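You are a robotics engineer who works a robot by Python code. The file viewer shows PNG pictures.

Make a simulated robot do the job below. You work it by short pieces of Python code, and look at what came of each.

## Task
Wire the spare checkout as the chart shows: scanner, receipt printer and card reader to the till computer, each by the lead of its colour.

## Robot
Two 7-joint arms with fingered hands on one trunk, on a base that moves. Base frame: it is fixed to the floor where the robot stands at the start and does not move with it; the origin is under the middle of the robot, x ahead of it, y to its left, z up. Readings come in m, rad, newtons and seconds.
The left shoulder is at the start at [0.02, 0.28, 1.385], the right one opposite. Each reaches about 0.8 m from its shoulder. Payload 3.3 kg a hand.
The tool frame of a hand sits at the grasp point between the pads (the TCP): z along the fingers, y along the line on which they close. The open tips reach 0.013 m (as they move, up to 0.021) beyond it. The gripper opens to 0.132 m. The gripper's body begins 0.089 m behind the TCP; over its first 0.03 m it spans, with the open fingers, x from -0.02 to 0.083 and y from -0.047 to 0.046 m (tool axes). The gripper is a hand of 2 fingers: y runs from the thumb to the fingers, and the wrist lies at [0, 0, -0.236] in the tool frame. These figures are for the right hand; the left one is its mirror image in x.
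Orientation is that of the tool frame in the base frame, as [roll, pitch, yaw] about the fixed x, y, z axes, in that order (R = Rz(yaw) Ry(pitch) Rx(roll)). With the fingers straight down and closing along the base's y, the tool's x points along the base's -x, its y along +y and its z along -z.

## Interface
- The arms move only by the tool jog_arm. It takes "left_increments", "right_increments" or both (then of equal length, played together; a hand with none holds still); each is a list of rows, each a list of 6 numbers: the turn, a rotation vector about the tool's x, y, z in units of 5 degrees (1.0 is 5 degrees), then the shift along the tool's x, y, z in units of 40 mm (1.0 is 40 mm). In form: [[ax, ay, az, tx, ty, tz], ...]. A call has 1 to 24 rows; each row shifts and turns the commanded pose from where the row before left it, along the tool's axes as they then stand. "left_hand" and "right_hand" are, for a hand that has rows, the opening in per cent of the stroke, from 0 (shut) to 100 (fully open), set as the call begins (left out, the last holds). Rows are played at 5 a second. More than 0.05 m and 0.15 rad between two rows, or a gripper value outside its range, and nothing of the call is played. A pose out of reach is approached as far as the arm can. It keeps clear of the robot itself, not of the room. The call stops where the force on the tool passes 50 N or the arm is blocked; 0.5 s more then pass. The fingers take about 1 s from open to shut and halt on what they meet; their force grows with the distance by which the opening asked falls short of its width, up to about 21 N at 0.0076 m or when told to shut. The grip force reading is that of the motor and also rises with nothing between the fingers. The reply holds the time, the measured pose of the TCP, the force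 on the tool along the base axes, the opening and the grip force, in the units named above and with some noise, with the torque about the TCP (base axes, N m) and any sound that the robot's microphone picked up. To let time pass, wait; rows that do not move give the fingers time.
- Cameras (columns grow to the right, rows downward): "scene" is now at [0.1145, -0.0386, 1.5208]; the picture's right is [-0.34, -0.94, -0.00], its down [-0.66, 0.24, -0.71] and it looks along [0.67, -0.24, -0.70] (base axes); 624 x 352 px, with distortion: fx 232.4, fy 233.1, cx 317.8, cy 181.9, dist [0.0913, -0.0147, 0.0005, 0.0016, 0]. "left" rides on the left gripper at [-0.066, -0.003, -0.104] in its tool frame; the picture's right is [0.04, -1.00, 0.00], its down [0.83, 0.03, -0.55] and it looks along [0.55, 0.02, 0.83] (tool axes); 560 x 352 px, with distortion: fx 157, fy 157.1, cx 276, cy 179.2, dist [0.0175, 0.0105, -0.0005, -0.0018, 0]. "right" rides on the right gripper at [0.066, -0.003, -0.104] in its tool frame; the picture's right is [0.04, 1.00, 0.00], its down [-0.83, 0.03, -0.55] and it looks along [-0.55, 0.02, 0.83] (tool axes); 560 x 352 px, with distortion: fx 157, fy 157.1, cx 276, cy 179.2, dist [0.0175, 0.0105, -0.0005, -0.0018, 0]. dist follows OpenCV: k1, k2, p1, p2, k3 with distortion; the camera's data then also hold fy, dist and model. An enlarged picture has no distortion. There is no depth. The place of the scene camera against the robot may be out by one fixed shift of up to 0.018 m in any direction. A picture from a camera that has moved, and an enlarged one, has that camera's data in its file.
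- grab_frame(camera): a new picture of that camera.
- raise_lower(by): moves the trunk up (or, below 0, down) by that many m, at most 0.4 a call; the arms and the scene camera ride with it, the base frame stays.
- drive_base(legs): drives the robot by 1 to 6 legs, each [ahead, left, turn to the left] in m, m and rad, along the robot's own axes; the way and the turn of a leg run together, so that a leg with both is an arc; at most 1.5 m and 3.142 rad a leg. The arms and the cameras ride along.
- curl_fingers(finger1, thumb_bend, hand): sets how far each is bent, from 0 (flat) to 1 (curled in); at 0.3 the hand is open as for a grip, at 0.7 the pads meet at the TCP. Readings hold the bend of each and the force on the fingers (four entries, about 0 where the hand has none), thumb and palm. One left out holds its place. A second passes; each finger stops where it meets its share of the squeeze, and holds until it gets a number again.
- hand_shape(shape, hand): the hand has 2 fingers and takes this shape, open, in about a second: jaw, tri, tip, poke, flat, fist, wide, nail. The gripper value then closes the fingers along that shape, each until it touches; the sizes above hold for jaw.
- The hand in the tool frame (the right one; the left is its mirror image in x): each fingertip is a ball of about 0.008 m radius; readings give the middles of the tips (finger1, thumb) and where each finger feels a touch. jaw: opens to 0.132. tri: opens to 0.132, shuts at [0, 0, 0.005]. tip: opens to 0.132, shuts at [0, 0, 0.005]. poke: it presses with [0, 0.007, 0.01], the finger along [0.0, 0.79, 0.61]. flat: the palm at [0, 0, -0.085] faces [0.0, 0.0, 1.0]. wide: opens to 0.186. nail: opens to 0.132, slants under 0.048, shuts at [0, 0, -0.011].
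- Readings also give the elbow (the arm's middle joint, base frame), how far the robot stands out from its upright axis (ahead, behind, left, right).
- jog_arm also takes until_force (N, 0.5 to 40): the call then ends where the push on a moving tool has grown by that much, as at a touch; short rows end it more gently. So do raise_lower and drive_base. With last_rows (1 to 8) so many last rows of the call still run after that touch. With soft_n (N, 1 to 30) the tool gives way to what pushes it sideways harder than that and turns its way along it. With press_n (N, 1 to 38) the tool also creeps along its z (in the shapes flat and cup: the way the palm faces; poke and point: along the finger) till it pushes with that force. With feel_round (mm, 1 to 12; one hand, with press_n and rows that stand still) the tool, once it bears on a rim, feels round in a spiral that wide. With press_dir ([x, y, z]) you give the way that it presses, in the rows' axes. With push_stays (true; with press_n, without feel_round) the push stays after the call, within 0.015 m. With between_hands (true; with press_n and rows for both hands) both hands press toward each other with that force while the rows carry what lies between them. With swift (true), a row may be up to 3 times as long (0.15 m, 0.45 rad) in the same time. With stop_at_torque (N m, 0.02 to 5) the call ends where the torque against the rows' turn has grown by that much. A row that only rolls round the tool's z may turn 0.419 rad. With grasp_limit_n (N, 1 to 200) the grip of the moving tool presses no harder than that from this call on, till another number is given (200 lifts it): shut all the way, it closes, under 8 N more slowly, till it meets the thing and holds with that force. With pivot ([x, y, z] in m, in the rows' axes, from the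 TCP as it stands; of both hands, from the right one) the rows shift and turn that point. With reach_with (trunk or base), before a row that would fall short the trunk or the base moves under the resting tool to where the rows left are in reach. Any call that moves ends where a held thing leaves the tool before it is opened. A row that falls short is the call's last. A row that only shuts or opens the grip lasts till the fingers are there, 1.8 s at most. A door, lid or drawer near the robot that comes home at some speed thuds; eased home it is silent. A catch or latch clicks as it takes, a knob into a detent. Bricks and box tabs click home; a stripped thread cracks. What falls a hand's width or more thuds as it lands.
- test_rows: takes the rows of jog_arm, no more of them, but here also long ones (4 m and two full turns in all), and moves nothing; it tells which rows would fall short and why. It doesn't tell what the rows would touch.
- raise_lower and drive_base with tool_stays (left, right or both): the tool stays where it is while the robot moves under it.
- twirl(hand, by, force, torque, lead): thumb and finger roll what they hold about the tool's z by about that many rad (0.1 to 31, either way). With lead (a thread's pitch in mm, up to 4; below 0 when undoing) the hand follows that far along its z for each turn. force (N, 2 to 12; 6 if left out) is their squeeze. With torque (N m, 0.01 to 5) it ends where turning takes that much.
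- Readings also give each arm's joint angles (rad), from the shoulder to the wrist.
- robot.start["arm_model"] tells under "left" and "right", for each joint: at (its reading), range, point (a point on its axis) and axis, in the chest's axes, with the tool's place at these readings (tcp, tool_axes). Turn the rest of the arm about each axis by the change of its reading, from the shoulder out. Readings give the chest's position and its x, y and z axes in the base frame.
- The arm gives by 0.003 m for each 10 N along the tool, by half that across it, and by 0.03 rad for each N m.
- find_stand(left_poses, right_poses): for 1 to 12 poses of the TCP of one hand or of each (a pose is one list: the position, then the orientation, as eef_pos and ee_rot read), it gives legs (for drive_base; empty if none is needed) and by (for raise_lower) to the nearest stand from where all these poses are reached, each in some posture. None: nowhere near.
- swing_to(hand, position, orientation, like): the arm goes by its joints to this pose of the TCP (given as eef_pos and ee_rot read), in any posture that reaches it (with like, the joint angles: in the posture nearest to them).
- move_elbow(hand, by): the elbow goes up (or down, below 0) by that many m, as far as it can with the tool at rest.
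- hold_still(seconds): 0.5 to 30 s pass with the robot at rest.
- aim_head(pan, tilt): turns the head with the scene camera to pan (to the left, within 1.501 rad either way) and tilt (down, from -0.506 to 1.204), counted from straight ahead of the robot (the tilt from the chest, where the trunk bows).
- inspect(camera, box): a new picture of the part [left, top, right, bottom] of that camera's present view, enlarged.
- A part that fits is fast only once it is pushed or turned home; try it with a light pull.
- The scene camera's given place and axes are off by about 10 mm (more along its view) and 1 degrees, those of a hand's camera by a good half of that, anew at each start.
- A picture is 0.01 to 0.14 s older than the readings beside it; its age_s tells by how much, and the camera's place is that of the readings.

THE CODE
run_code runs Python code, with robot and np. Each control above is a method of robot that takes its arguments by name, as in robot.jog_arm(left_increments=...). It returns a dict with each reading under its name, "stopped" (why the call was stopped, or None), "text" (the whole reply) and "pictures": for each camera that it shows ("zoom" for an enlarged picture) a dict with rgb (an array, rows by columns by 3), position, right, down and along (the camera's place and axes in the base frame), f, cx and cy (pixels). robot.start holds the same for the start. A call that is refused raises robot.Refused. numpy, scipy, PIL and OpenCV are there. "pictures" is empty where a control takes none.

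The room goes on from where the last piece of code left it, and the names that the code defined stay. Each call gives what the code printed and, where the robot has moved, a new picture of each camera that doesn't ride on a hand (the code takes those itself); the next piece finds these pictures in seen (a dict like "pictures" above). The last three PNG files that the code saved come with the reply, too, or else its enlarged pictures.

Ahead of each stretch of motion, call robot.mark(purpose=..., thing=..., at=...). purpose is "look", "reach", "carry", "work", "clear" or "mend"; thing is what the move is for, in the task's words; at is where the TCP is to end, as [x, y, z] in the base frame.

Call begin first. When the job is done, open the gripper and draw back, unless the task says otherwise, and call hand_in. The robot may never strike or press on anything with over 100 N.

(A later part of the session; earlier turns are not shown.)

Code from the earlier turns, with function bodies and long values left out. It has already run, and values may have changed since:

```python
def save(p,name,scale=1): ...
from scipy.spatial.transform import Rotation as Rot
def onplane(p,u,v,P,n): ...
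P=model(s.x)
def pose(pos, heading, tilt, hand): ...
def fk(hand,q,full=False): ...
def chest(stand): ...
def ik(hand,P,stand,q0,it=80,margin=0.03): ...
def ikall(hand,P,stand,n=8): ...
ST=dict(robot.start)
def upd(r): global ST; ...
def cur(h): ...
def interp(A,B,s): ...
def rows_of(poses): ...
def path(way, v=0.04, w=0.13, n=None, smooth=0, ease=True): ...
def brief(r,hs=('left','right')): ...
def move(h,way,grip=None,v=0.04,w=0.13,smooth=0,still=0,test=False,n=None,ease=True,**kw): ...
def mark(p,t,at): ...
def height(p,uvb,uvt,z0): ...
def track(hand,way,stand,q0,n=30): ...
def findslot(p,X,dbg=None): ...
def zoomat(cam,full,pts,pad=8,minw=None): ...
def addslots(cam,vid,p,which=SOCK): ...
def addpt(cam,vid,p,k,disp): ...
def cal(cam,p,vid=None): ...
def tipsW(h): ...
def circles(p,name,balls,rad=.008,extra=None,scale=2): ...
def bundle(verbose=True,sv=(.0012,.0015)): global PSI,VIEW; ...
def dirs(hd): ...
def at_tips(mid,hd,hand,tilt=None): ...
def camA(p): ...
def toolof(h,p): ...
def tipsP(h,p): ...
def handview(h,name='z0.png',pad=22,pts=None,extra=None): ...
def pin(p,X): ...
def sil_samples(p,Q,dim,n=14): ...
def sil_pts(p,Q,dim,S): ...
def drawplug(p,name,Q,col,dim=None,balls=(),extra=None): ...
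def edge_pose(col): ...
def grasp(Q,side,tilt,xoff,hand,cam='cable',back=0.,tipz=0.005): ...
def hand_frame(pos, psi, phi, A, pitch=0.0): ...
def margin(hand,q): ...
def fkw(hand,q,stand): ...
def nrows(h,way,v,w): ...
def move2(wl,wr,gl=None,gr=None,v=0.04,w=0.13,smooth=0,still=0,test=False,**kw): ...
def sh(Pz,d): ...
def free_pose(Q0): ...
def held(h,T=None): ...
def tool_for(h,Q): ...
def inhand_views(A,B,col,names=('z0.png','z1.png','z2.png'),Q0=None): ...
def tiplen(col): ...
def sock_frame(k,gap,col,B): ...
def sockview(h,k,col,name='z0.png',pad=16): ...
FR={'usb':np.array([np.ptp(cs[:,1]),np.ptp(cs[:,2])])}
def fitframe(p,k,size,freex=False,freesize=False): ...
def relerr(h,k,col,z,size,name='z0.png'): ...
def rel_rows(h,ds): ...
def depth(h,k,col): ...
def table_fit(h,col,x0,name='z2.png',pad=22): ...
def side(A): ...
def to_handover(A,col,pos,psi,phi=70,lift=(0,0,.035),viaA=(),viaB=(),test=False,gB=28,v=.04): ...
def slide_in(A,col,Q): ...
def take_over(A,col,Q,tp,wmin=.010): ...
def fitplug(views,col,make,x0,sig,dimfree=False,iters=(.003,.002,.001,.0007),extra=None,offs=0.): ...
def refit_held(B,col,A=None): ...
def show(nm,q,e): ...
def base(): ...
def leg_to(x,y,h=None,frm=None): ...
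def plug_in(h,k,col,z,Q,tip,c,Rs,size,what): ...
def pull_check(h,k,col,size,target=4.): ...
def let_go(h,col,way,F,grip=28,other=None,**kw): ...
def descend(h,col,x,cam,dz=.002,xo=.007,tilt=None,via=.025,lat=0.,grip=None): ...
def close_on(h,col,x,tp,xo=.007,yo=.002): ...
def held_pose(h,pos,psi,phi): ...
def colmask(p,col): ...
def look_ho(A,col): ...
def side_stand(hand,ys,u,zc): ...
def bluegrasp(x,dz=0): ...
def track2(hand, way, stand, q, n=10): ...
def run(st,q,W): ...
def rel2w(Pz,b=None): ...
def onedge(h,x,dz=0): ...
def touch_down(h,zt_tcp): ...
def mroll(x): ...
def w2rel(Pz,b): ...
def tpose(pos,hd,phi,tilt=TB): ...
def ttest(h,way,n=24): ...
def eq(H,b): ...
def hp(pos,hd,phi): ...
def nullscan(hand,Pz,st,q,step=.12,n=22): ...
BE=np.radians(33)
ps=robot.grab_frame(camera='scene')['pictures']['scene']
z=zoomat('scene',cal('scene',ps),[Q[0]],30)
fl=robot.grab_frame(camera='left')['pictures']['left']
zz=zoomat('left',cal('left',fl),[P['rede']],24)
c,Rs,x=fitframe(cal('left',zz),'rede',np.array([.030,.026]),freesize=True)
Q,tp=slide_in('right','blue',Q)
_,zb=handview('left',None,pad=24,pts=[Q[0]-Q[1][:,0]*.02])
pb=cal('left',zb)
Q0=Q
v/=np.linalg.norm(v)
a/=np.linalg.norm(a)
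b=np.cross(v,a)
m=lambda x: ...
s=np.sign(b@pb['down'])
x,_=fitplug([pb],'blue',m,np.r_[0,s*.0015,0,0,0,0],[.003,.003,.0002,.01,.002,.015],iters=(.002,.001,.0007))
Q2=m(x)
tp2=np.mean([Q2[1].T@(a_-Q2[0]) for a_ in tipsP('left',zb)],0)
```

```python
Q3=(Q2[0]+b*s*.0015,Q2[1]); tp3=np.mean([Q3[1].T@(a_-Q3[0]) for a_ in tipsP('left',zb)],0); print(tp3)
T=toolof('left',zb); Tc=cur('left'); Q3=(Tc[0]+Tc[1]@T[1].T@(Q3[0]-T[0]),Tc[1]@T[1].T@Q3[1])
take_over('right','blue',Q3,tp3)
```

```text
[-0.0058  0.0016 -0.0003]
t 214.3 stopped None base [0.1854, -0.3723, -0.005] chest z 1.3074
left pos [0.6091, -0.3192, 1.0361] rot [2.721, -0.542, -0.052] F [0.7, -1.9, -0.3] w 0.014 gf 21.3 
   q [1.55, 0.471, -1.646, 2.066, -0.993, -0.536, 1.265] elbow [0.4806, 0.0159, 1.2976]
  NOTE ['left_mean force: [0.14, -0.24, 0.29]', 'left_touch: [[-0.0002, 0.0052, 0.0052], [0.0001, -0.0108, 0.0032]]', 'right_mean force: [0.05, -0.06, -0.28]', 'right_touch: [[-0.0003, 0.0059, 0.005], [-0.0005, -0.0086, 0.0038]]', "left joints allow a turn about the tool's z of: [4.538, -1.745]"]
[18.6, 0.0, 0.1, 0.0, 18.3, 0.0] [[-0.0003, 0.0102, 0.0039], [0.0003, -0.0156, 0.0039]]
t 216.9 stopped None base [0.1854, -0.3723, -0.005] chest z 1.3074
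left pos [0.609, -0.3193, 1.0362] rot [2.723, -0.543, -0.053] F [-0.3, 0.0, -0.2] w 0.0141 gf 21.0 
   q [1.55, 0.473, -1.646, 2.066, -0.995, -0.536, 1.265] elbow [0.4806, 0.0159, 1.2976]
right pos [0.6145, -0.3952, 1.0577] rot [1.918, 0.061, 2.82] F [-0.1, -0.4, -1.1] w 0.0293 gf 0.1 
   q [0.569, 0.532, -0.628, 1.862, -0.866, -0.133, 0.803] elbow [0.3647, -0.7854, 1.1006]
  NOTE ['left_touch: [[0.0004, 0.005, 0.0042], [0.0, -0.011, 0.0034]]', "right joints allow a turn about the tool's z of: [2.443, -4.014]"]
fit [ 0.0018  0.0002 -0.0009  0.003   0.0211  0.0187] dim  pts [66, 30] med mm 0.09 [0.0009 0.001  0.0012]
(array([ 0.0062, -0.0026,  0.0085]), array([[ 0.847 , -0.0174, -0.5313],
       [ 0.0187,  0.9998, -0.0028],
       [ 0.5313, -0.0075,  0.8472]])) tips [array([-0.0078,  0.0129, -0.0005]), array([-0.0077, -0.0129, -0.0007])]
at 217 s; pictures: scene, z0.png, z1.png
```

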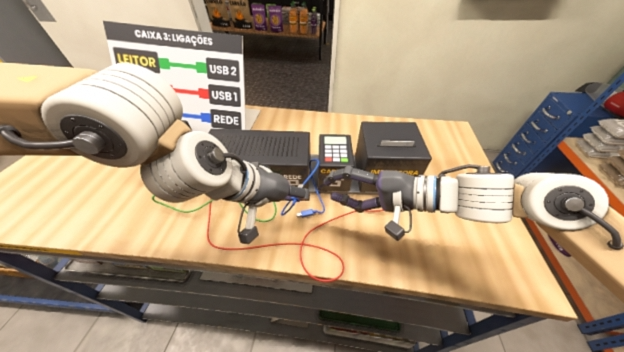

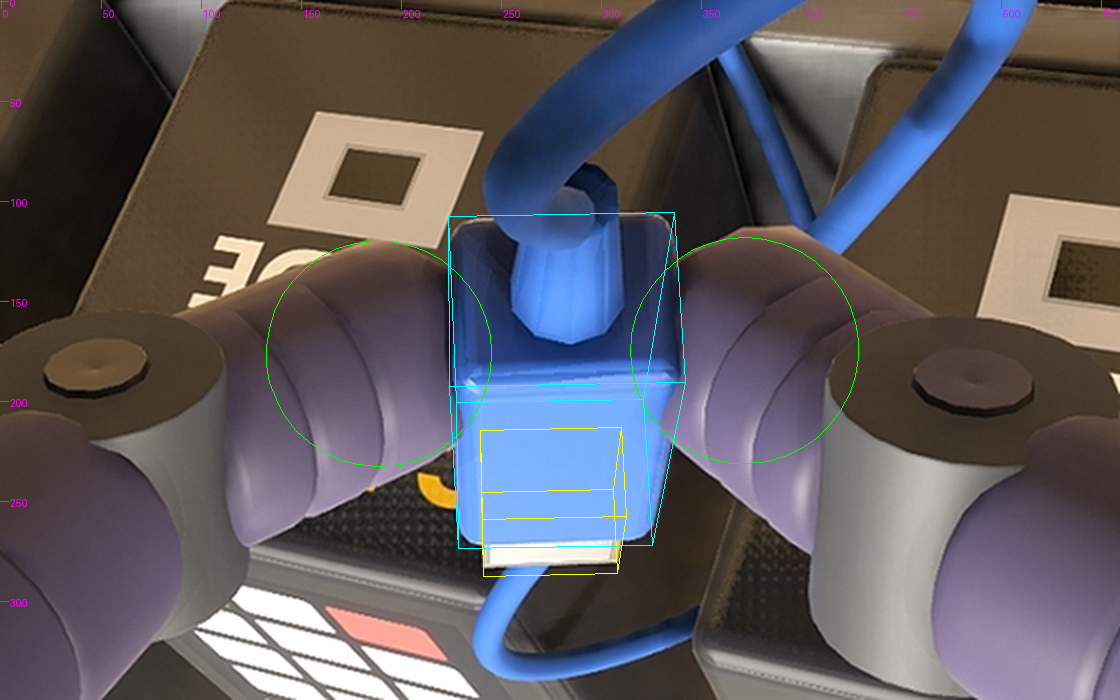

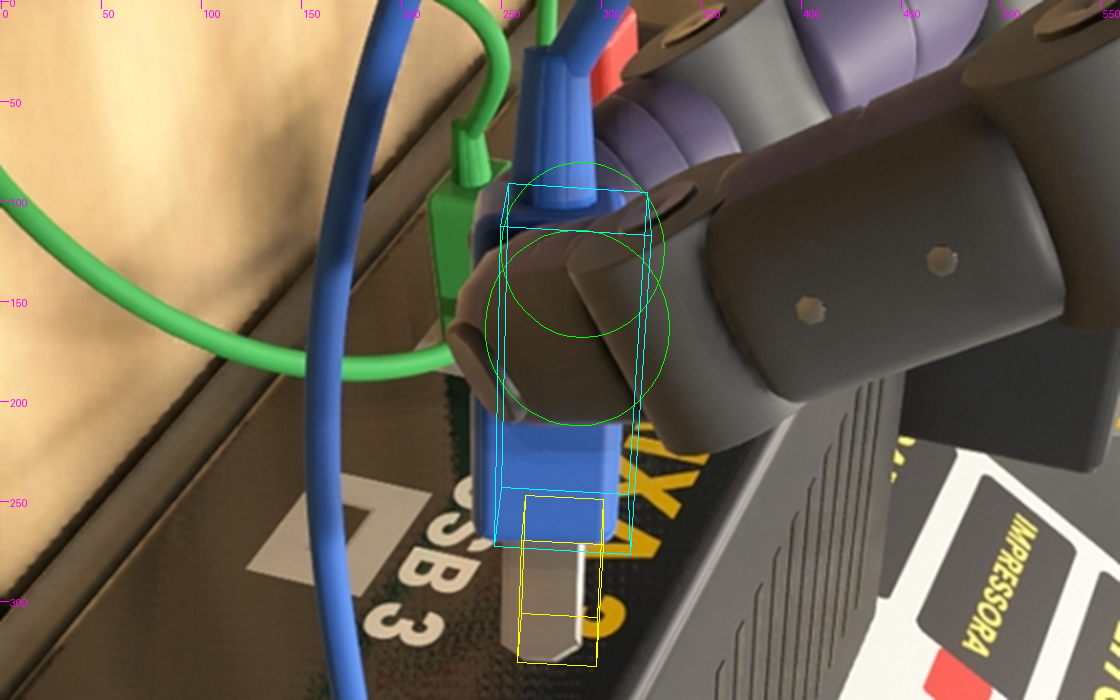

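```python
def ttest2(wl,wr,n=24):
    a=rows_of(path([cur('left')]+list(wl),n=n,ease=False)); b=rows_of(path([cur('right')]+list(wr),n=n,ease=False))
    t=robot.test_rows(left_increments=a,right_increments=b)['text'].split('\n'); return [l[:230] for l in t if 'fingertips' not in l]
ps=robot.grab_frame(camera='scene')['pictures']['scene']
z=zoomat('scene',cal('scene',ps),[[.66,-.34,.91]],22)
x,_=fitplug([cal('scene',z)],'blue',mroll,np.r_[.6557,-.3395,1.81,-.2,0],[.01,.01,.2,.6,.001],iters=(.005,.003,.0015,.0007)); drawplug(cal('scene',z),'z0.png',mroll(x),'blue'); xb2=x
pre=tool_for('left',sock_frame('card',.008,'blue','left')); print(pre[0])
for nm,wait in (('tip',pose([.58,-.58,1.08],np.radians(-50),0,'right')),('B',pose([.58,-.58,1.08],np.radians(10),np.radians(20),'right'))):
    print(nm,ttest2([sh(cur('left'),[0,0,.001]),sh(pre,[-.03,.01,.04]),pre,sh(pre,[.03,0,0])],[wait,wait,wait]))
b=base(); st=(b[0],b[1],b[2],1.3074)
q,e=track2('left',[cur('left'),pre,sh(pre,[.03,0,0])],st,ST['left_joint angles']); print(q.round(2),e)
```

```text
fit [ 0.6562 -0.3385  1.8564 -0.5772 -0.0007] dim  pts [75] med mm 0.048 
[ 0.6794 -0.4118  0.953 ]
tip ["left hand would fall short: row 16, 17, 18, 19, 20, 24 (row 16: the arm would meet the robot's body; short by 0.008 m and 0.0 rad; no clear posture reaches the last pose from here; it does with the base 0.0 m ahead and -0.1 to the"]
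B ["left hand would fall short: row 16, 17, 18, 19, 20, 24 (row 16: the arm would meet the robot's body; short by 0.008 m and 0.0 rad; no clear posture reaches the last pose from here; it does with the base 0.0 m ahead and -0.1 to the"]
[ 1.3  -0.37 -1.5   0.65 -1.08 -0.73  0.82] 0.00029411230819183356
at 217 s; pictures: scene, z0.png
```

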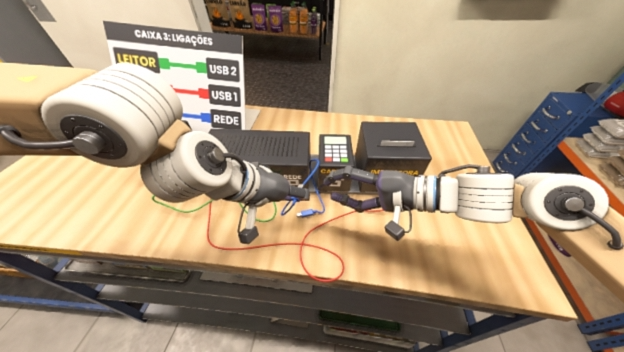

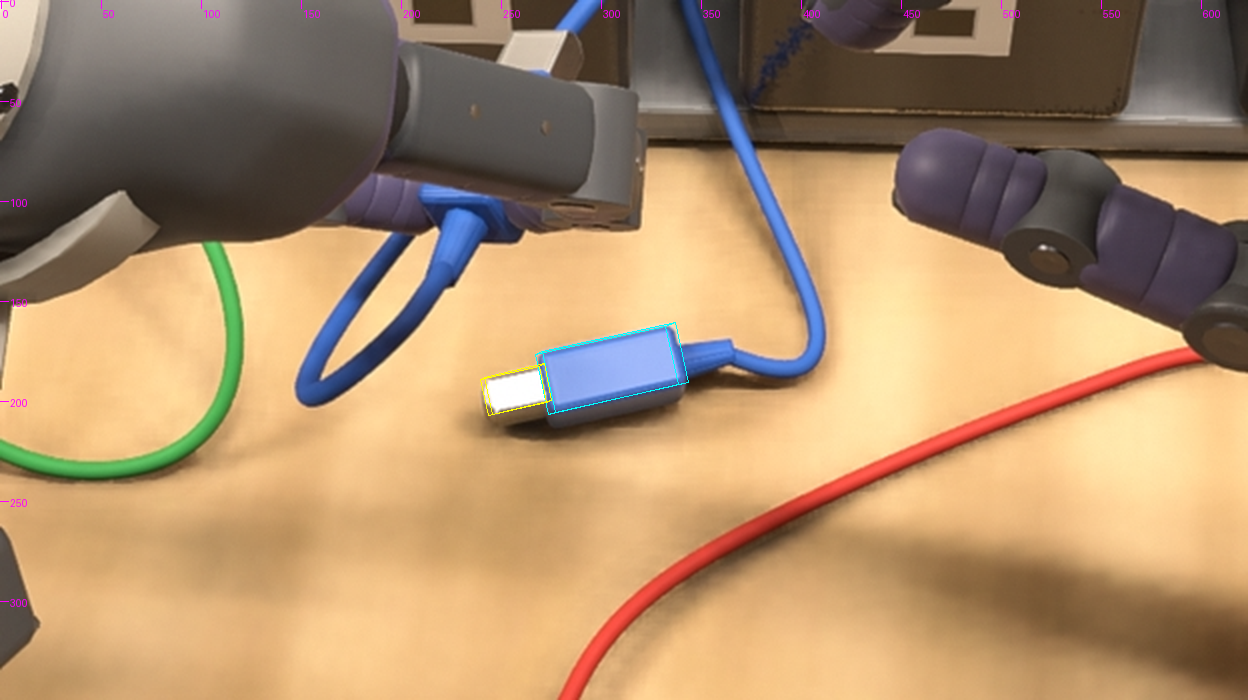

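```python
pre=tool_for('left',sock_frame('rede',.008,'blue','left')); print(pre[0])
HO2,sB2=hand_frame([.61,-.37,1.03],np.radians(20),np.radians(70),'left')
wait=sh(grasp(HO2,sB2,BE,-.006,'right',back=.05),[0,-.12,.01]); print(wait[0])
wl=[sh(pre,[-.025,0,.02]),pre]; wr=[sh(cur('right'),[-.01,-.05,.015]),wait]
print(ttest2(wl+[sh(pre,[.025,0,0])],wr))
move2(wl,wr,smooth=20,test=True)
```

```text
[ 0.68   -0.3008  0.953 ]
[ 0.5816 -0.5171  1.0833]
['every row is in reach']
10 rows: every row is in reach
left fingertips at the last pose, as now bent (base frame): [[0.682, -0.31, 0.95], [0.681, -0.284, 0.95]]
right fingertips at the last pose, as now bent (base frame): [[0.576, -0.495, 1.087], [0.59, -0.535, 1.072]]
at 217 s; pictures: scene
```

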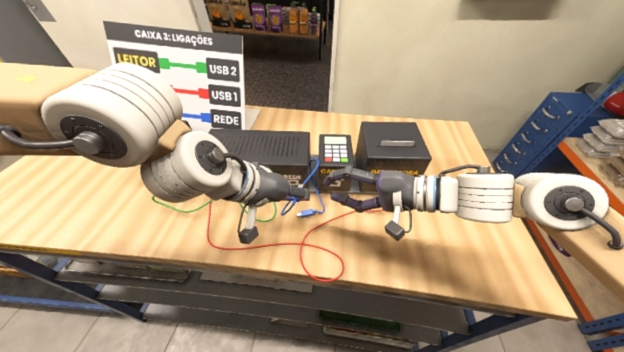

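```python
mark('carry','blue plug',pre[0])
r=move2(wl,wr,gr=28,smooth=20,still=1); brief(r)
full,z=sockview('left','rede','blue',name='z1.png')
Q,tip,c,Rs,Rq=relerr('left','rede','blue',z,FR['rede'])
ps=robot.grab_frame(camera='scene')['pictures']['scene']
zs=zoomat('scene',cal('scene',ps),[[.68,-.32,.93]],30); save(zs,'z2.png',2)
```

```text
t 220.4 stopped None base [0.1854, -0.3723, -0.005] chest z 1.3076
left pos [0.6788, -0.2991, 0.9537] rot [3.138, -0.559, 0.013] F [0.1, -0.7, -1.0] w 0.0141 gf 20.7 
   q [1.543, 0.026, -1.895, 1.477, -1.175, -0.564, 1.449] elbow [0.4997, -0.1109, 1.2895]
right pos [0.5818, -0.5193, 1.0819] rot [2.72, 0.534, -3.016] F [0.7, 0.2, 0.0] w 0.0377 gf 0.1 
   q [1.251, 0.792, -1.007, 2.295, -1.389, -0.316, 1.101] elbow [0.4201, -0.8403, 1.2556]
  NOTE ['left_touch: [[-0.0006, 0.0048, 0.0043], [0.0001, -0.0104, 0.003]]', "left joints allow a turn about the tool's z of: [4.887, -1.92]", "right joints allow a turn about the tool's z of: [1.92, -4.014]"]
fit [ 0.0009 -0.0001  0.0005 -0.0085  0.0035 -0.0013] dim  pts [66] med mm 0.061 
frame rede [-0.      0.0005  0.0002 -0.004   0.03    0.0222] n 77 med 0.031
tip rel. slot mm [-8.4315  0.8456 -0.8576] roll,pitch,yaw deg [-0.1659 -0.2383 -0.0233]
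at 220 s; pictures: scene, z1.png, z0.png, z2.png
```

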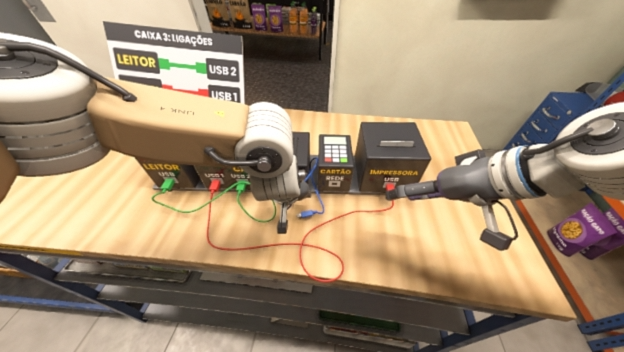

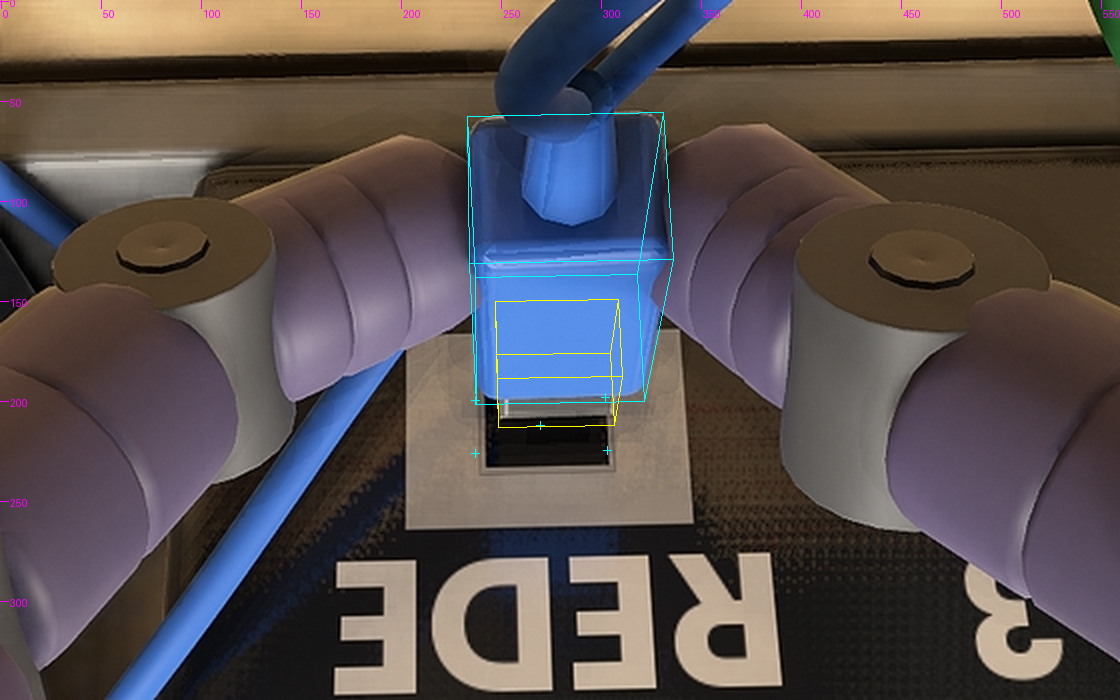

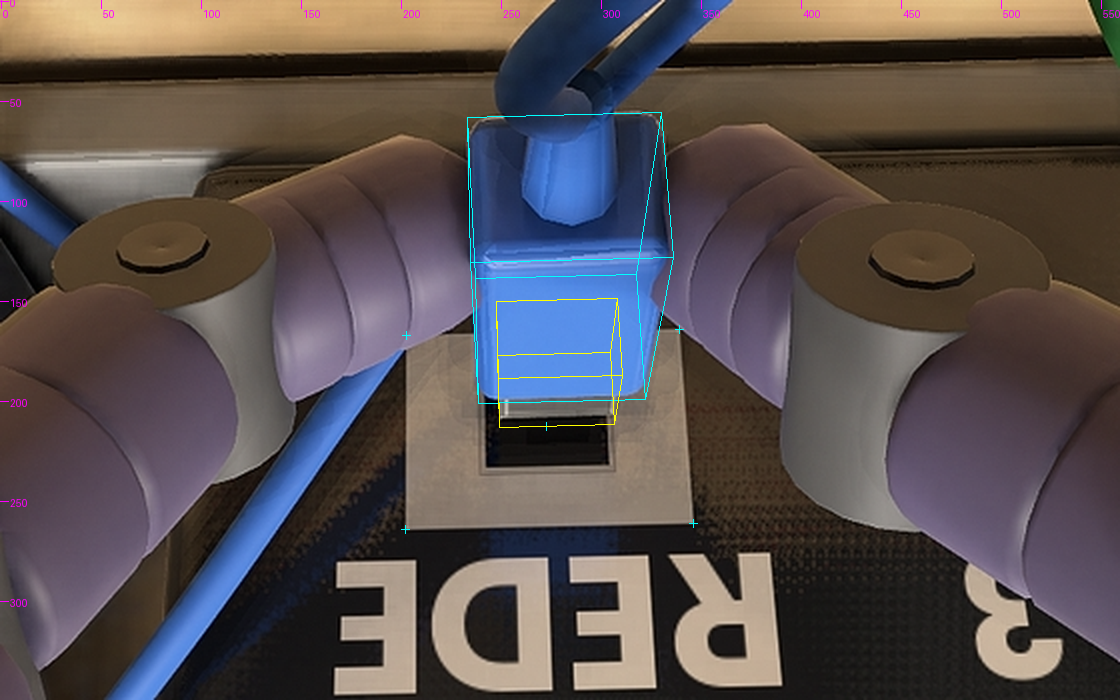

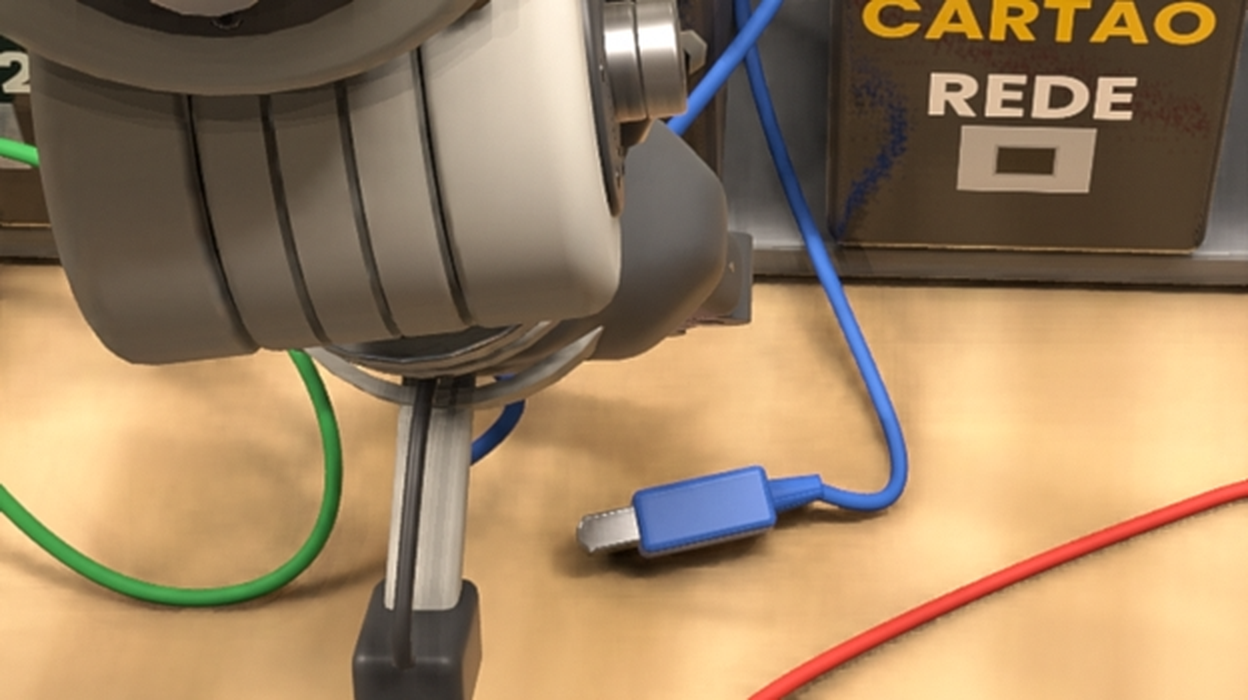

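```python
ok=plug_in('left','rede','blue',z,Q,tip,c,Rs,FR['rede'],'blue plug into REDE')
full,z=sockview('left','rede','blue',name='z1.png')
Q,tip,c,Rs,Rq=relerr('left','rede','blue',z,FR['rede'])
```

```text
t 223.2 stopped stopped in row 11 (left hand): the force on the tool changed by as much as was asked; the commanded pose now lies on the row's line, as far along as the tool got base [0.1854, -0.3723, -0.005] chest z 1.3076
left pos [0.6952, -0.3004, 0.9538] rot [3.141, -0.558, 0.013] F [-2.1, 1.1, 0.0] w 0.0142 gf 21.3 
   q [1.539, 0.012, -1.897, 1.388, -1.134, -0.531, 1.37] elbow [0.4988, -0.1154, 1.2896]
  NOTE ['left_touch: [[0.0004, 0.0047, 0.0044], [-0.0005, -0.0118, 0.003]]', "left joints allow a turn about the tool's z of: [4.712, -4.712]", "stopped in row 11 (left hand): the force on the tool changed by as much as was asked; the commanded pose now lies on the row's line, as far along as the tool got"]
depth mm 7.975962938247034
t 225.8 stopped stopped in row 10 (left hand): the force on the tool changed by as much as was asked; the commanded pose now lies on the row's line, as far along as the tool got base [0.1855, -0.3723, -0.005] chest z 1.3089
left pos [0.7017, -0.3012, 0.9531] rot [-3.141, -0.545, 0.006] F [-7.6, 2.1, 1.3] w 0.0144 gf 21.3 
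   q [1.538, 0.005, -1.892, 1.333, -1.122, -0.497, 1.323] elbow [0.4987, -0.1174, 1.2905]
  NOTE ['left_touch: [[-0.0006, 0.0056, 0.004], [0.0002, -0.0111, 0.0035]]', "left joints allow a turn about the tool's z of: [4.712, -4.538]", 'heard: snap', "stopped in row 10 (left hand): the force on the tool changed by as much as was asked; the commanded pose now lies on the row's line, as far along as the tool got"]
depth mm 14.480650592192912
fit [-0.     -0.0004 -0.0005 -0.0082  0.007  -0.0123] dim  pts [62] med mm 0.048 
frame rede [ 0.     -0.0004  0.0006 -0.0007  0.03    0.0222] n 74 med 0.044
tip rel. slot mm [14.0588 -0.1938 -0.4911] roll,pitch,yaw deg [-0.4988  0.1672  0.4126]
at 226 s; pictures: scene, z1.png, z0.png
```

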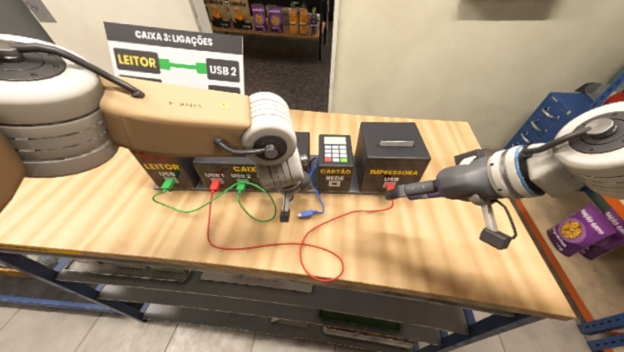

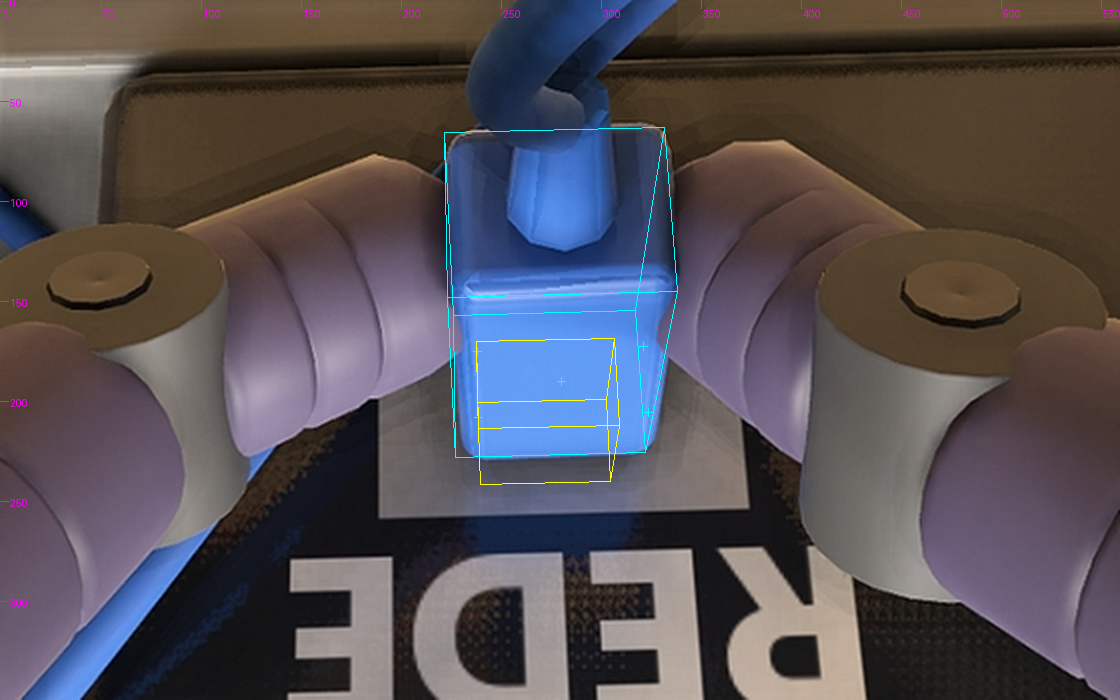

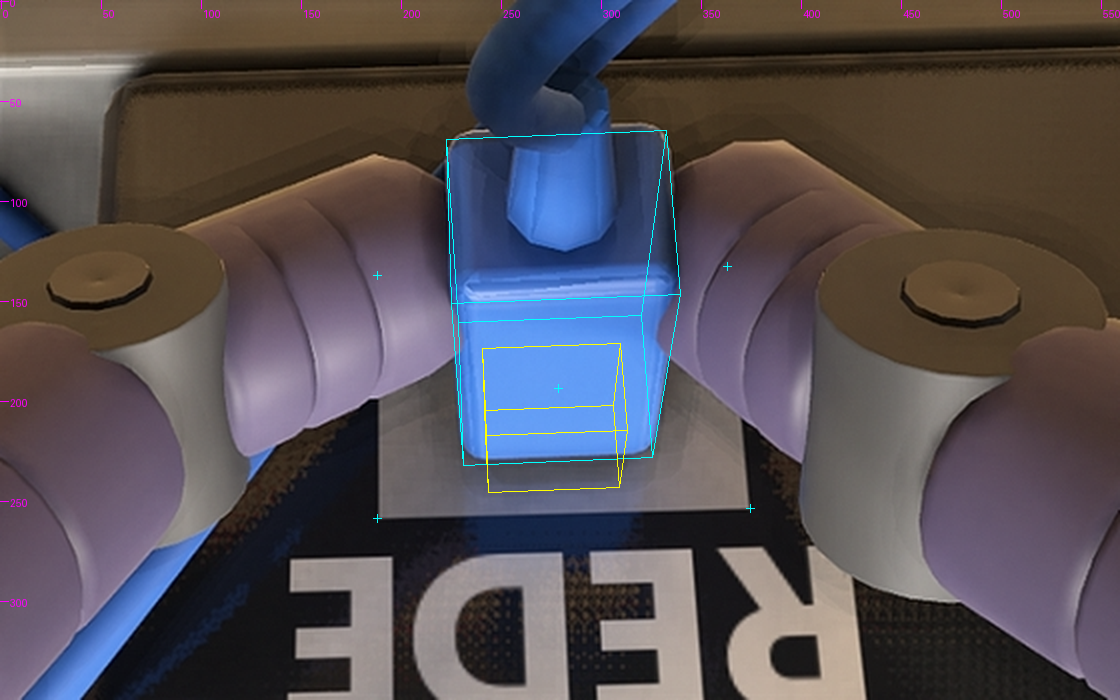

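```python
F,dp=pull_check('left','rede','blue',FR['rede'],target=4.); print(F,dp)
ps=robot.grab_frame(camera='scene')['pictures']['scene']
zs=zoomat('scene',cal('scene',ps),[[.66,-.335,.91]],26); save(zs,'z2.png',2)
```

```text
t 227.1 stopped None base [0.1855, -0.3723, -0.005] chest z 1.31
left pos [0.6997, -0.3011, 0.9543] rot [-3.141, -0.559, 0.009] F [7.3, 0.0, 0.6] w 0.0142 gf 21.8 
   q [1.538, 0.012, -1.89, 1.374, -1.134, -0.529, 1.354] elbow [0.5013, -0.1154, 1.2885]
  NOTE ['left_mean force: [7.32, -0.13, 0.63]', 'left_touch: [[-0.0001, 0.0052, 0.0041], [-0.0005, -0.0111, 0.004]]', 'right_mean force: [0.14, -0.12, -0.02]', "left joints allow a turn about the tool's z of: [4.712, -4.712]"]
fit [ 0.0009 -0.0003 -0.     -0.0039  0.0018 -0.0015] dim  pts [64] med mm 0.058 
frame rede [ 0.     -0.0004  0.001  -0.0023  0.03    0.0222] n 62 med 0.047
tip rel. slot mm [14.3786 -0.2478 -0.4182] roll,pitch,yaw deg [-0.314  -0.2905 -0.0468]
7.32064876523364 0.014378580143448354
at 227 s; pictures: scene, z0.png, z2.png
```

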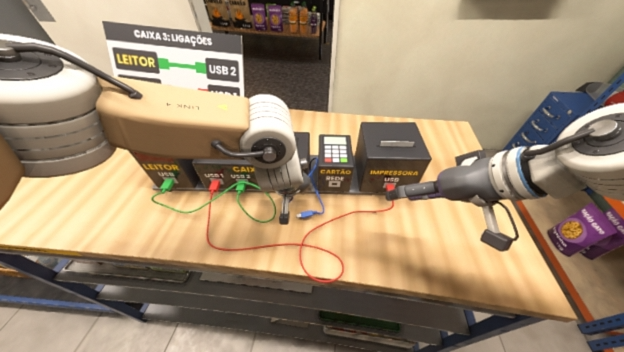

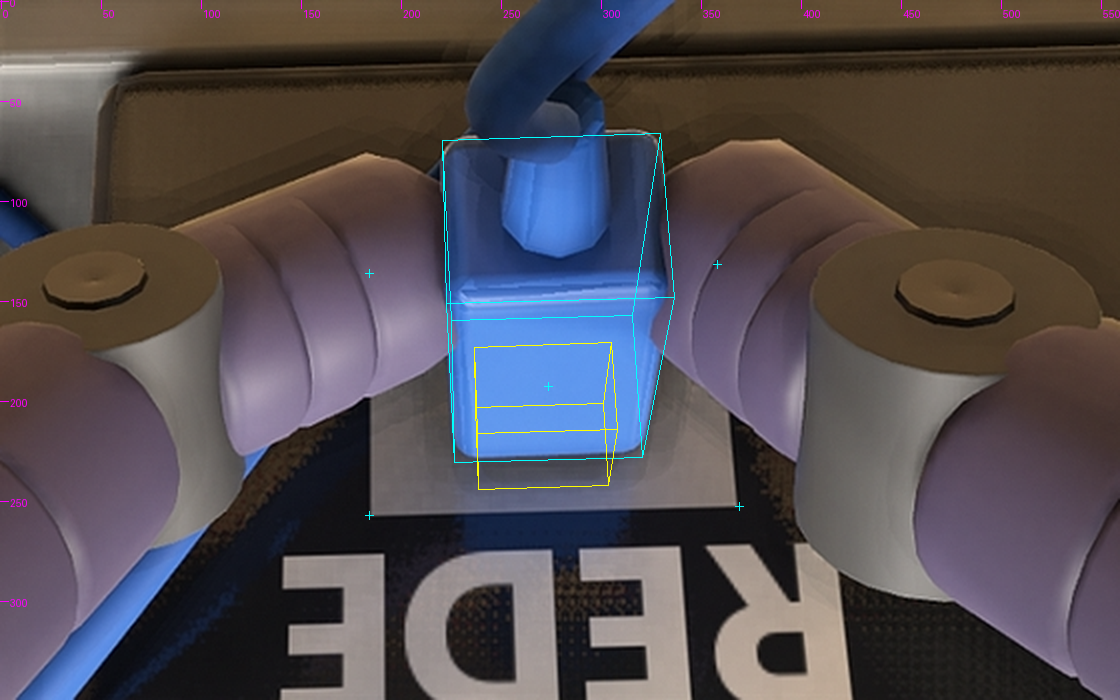

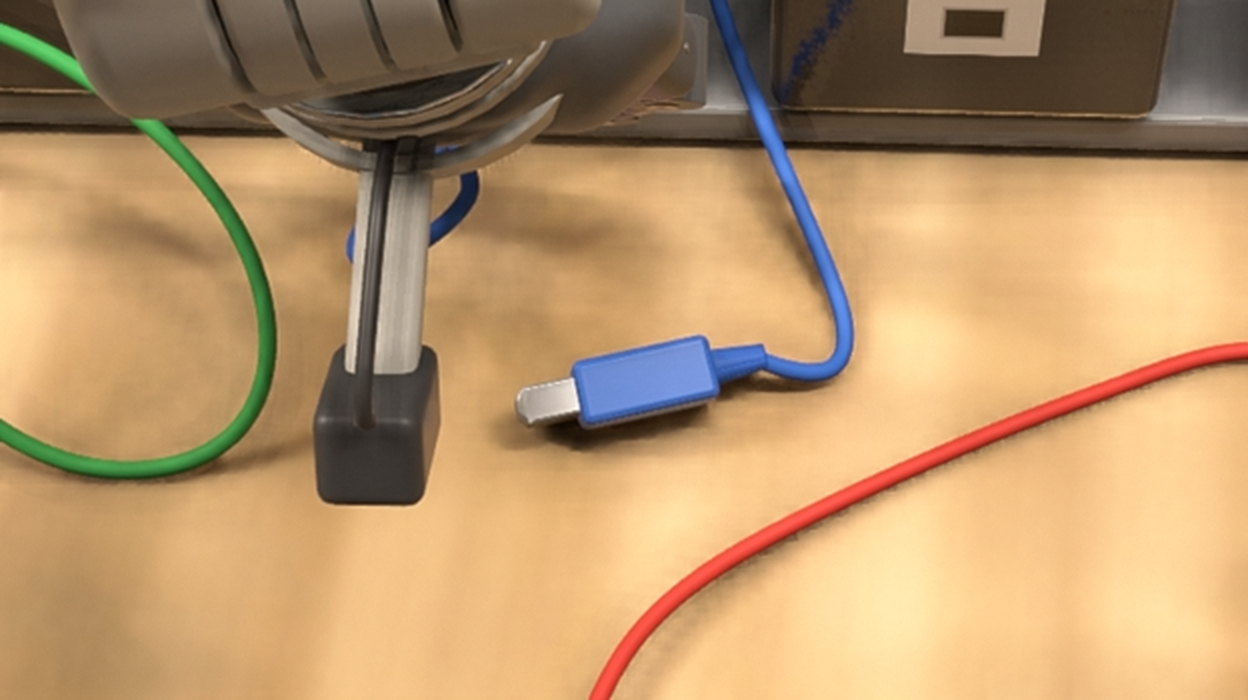

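```python
z_=zoomat('scene',cal('scene',ps),[[.66,-.34,.91]],18)
xb2,_=fitplug([cal('scene',z_)],'blue',mroll,np.r_[.6557,-.3395,1.84,-.45,0],[.01,.01,.2,.6,.0005],iters=(.003,.0015,.0007)); drawplug(cal('scene',z_),'z0.png',mroll(xb2),'blue')
fr=robot.grab_frame(camera='right')['pictures']['right']; T=toolof('right',fr); pc=cal('right',fr); save(fr,'z1.png',2)
for uv in ((316,412),(712,422),(430,355),(640,355),(268,425),(748,430)):
    X=onplane(pc,uv[0]/2,uv[1]/2,T[0]+T[1][:,0]*.011,T[1][:,0]); print(uv,T[1].T@(X-T[0]))
def g2(x,hd,lean,tilt,xo=.006,lat=.003,zmid=.911):
    f,l=dirs(x[2]); cen=np.array([x[0],x[1],zmid])+f*xo-l*lat
    Qh=mroll([0,0,np.radians(hd),-np.radians(lean),0]); return grasp((cen,Qh[1]),[0,1,0],np.radians(tilt),0.,'left','tip')
G=g2(xb2,99,8,4); print(G[0],G[1])
c0=cur('left')
for hd in (99,104):
  for lean in (0,8,12):
    G=g2(xb2,hd,lean,4)
    print(hd,lean,ttest('left',[sh(c0,-c0[1][:,2]*.045),sh(G,[-.012,0,.07]),G]))
```

```text
fit [ 0.6532 -0.3392  1.8522 -0.5451 -0.0001] dim  pts [73] med mm 0.061 
(316, 412) [ 0.011  -0.0509 -0.044 ]
(712, 422) [ 0.011   0.0453 -0.0443]
(430, 355) [ 0.011  -0.0324 -0.0181]
(640, 355) [ 0.011   0.0346 -0.0143]
(268, 425) [ 0.011  -0.0584 -0.0484]
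(748, 430) [ 0.011   0.0531 -0.0467]
[ 0.6537 -0.333   0.9159] [[ 0.1656 -0.9781  0.1262]
 [-0.9838 -0.1549  0.0906]
 [-0.0691 -0.1392 -0.9879]]
99 0 row 21: the arm would meet the robot's body 0.002
99 8 row 22: the arm would meet the robot's body 0.02
99 12 row 24: the arm would meet the robot's body 0.024
104 0 row 20: the arm would meet the robot's body 0.002
104 8 row 22: the arm would meet the robot's body 0.023
104 12 row 23: the arm would meet the robot's body 0.023
at 227 s; pictures: scene, z0.png, z1.png
```

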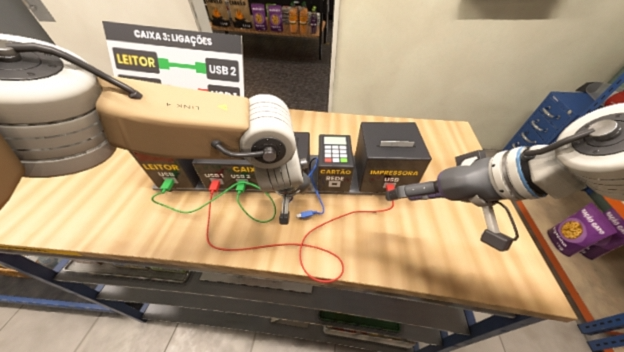

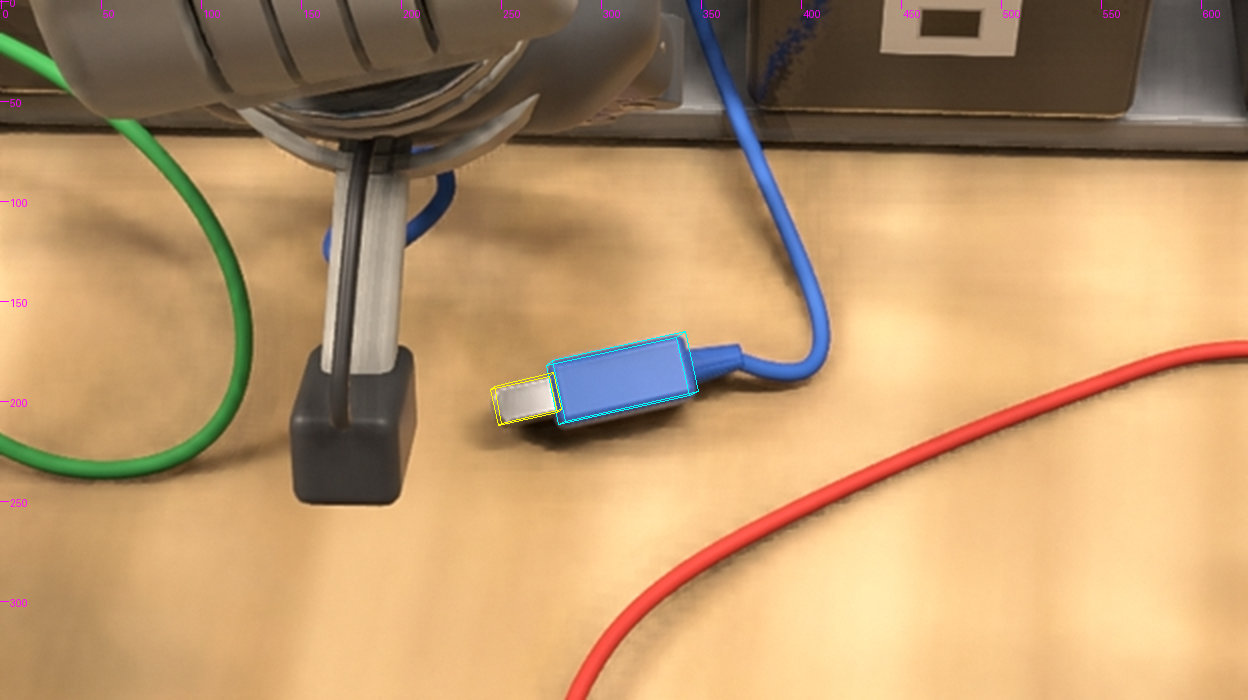

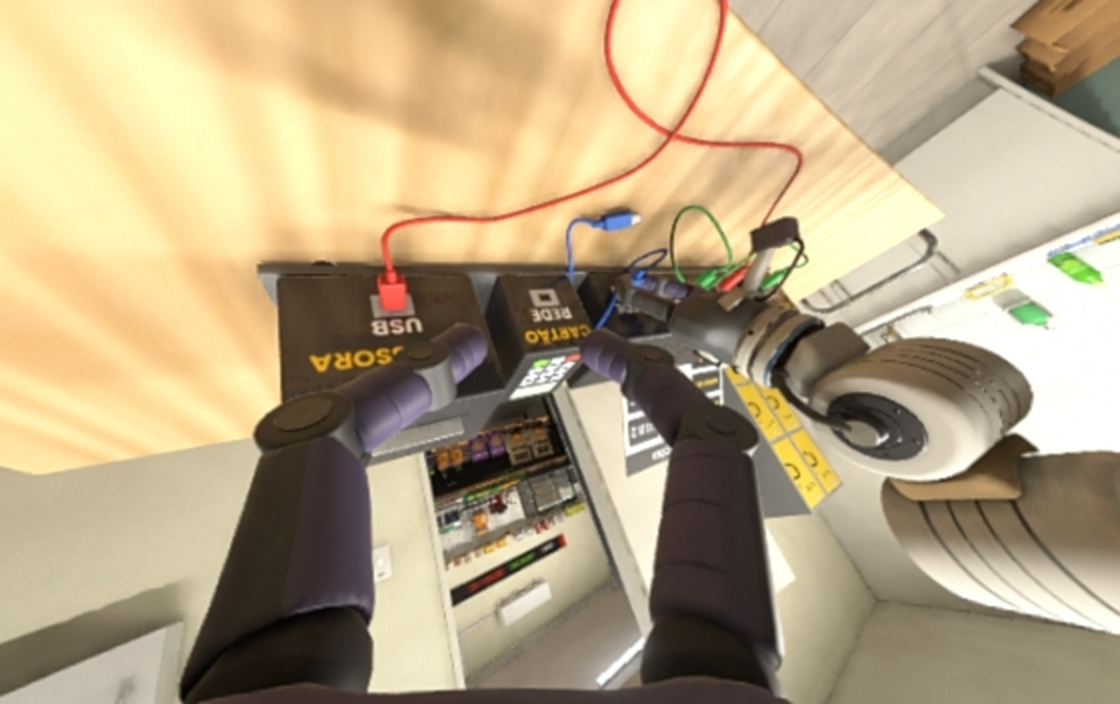

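```python
for tilt in (4,0,-5):
  for lean in (4,8):
    G=g2(xb2,99,lean,tilt)
    print(tilt,lean,[ (d,ttest('left',[sh(c0,-c0[1][:,2]*.045),sh(G,np.add([-.012,0,.07],d)),sh(G,d)])[-30:]) for d in ([0,0,0],[0,.025,0],[0,0,.06])])
# the right hand at the card reader, for base shifts
S=sock_frame('card',.008,'blue','right')
for be in (26,33):
  g=grasp(S,sB2,np.radians(be),-.006,'right')
  for dy in (0,.025,.05):
    print(be,dy,ttest('right',[sh(g,[-.03,dy,.03]),sh(g,[0,dy,0]),sh(g,[.025,dy,0])]))
```

```text
4 4 [([0, 0, 0], "ld meet the robot's body 0.002"), ([0, 0.025, 0], "ld meet the robot's body 0.014"), ([0, 0, 0.06], "ld meet the robot's body 0.003")]
4 8 [([0, 0, 0], "uld meet the robot's body 0.02"), ([0, 0.025, 0], 'OK'), ([0, 0, 0.06], "ld meet the robot's body 0.024")]
0 4 [([0, 0, 0], "ld meet the robot's body 0.012"), ([0, 0.025, 0], 'OK'), ([0, 0, 0.06], 'OK')]
0 8 [([0, 0, 0], 'OK'), ([0, 0.025, 0], 'OK'), ([0, 0, 0.06], 'OK')]
-5 4 [([0, 0, 0], 'OK'), ([0, 0.025, 0], 'OK'), ([0, 0, 0.06], 'OK')]
-5 8 [([0, 0, 0], 'OK'), ([0, 0.025, 0], 'OK'), ([0, 0, 0.06], 'OK')]
26 0 OK
26 0.025 OK
26 0.05 row 17: the arm would meet the other arm 0.011
33 0 OK
33 0.025 OK
33 0.05 row 17: the arm would meet the other arm 0.006
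at 227 s; pictures: scene
```

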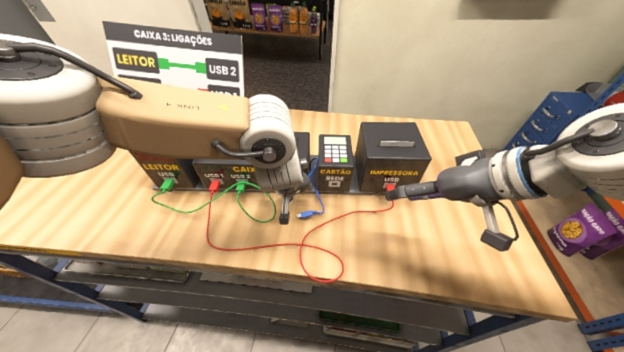

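```python
G=g2(xb2,102,8,-4)
preG=sh(G,-G[1][:,2]*.05)
print(ttest('left',[sh(c0,-c0[1][:,2]*.045),sh(G,[-.014,.004,.075]),preG,G]))
way=let_go('left','blue',[sh(G,[-.014,.004,.075]),preG],F,grip=23)
mark('reach','blue plug',G[0])
r=move('left',way,smooth=15,v=.03); brief(r,['left'])
fl=robot.grab_frame(camera='left')['pictures']['left']; save(fl,'z1.png',2); Q0=mroll(xb2)
zl=zoomat('left',cal('left',fl),[Q0[0]+Q0[1][:,0]*s for s in(-.026,.026)],22)
xb2,_=fitplug([cal('left',zl)],'blue',mroll,np.r_[xb2[:4],0],[.01,.01,.2,.4,.0004],iters=(.005,.003,.0015,.0007)); drawplug(cal('left',zl),'z0.png',mroll(xb2),'blue')
ps=robot.grab_frame(camera='scene')['pictures']['scene']
zs=zoomat('scene',cal('scene',ps),[[.68,-.32,.93]],30); save(zs,'z2.png',2)
```

```text
OK
t 231.4 stopped None base [0.1854, -0.3723, -0.005] chest z 1.3062
left pos [0.646, -0.3325, 0.9644] rot [-2.997, -0.073, -1.375] F [-0.5, 0.6, 0.4] w 0.0323 gf 0.0 
   q [1.709, -0.12, -2.026, 1.185, -1.096, 0.148, -0.014] elbow [0.4924, -0.1504, 1.3329]
  NOTE ["left joints allow a turn about the tool's z of: [2.094, -3.316]"]
fit [ 0.6554 -0.3381  1.8391 -0.5307  0.0002] dim  pts [55] med mm 0.033
at 231 s; pictures: scene, z1.png, z0.png, z2.png
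```

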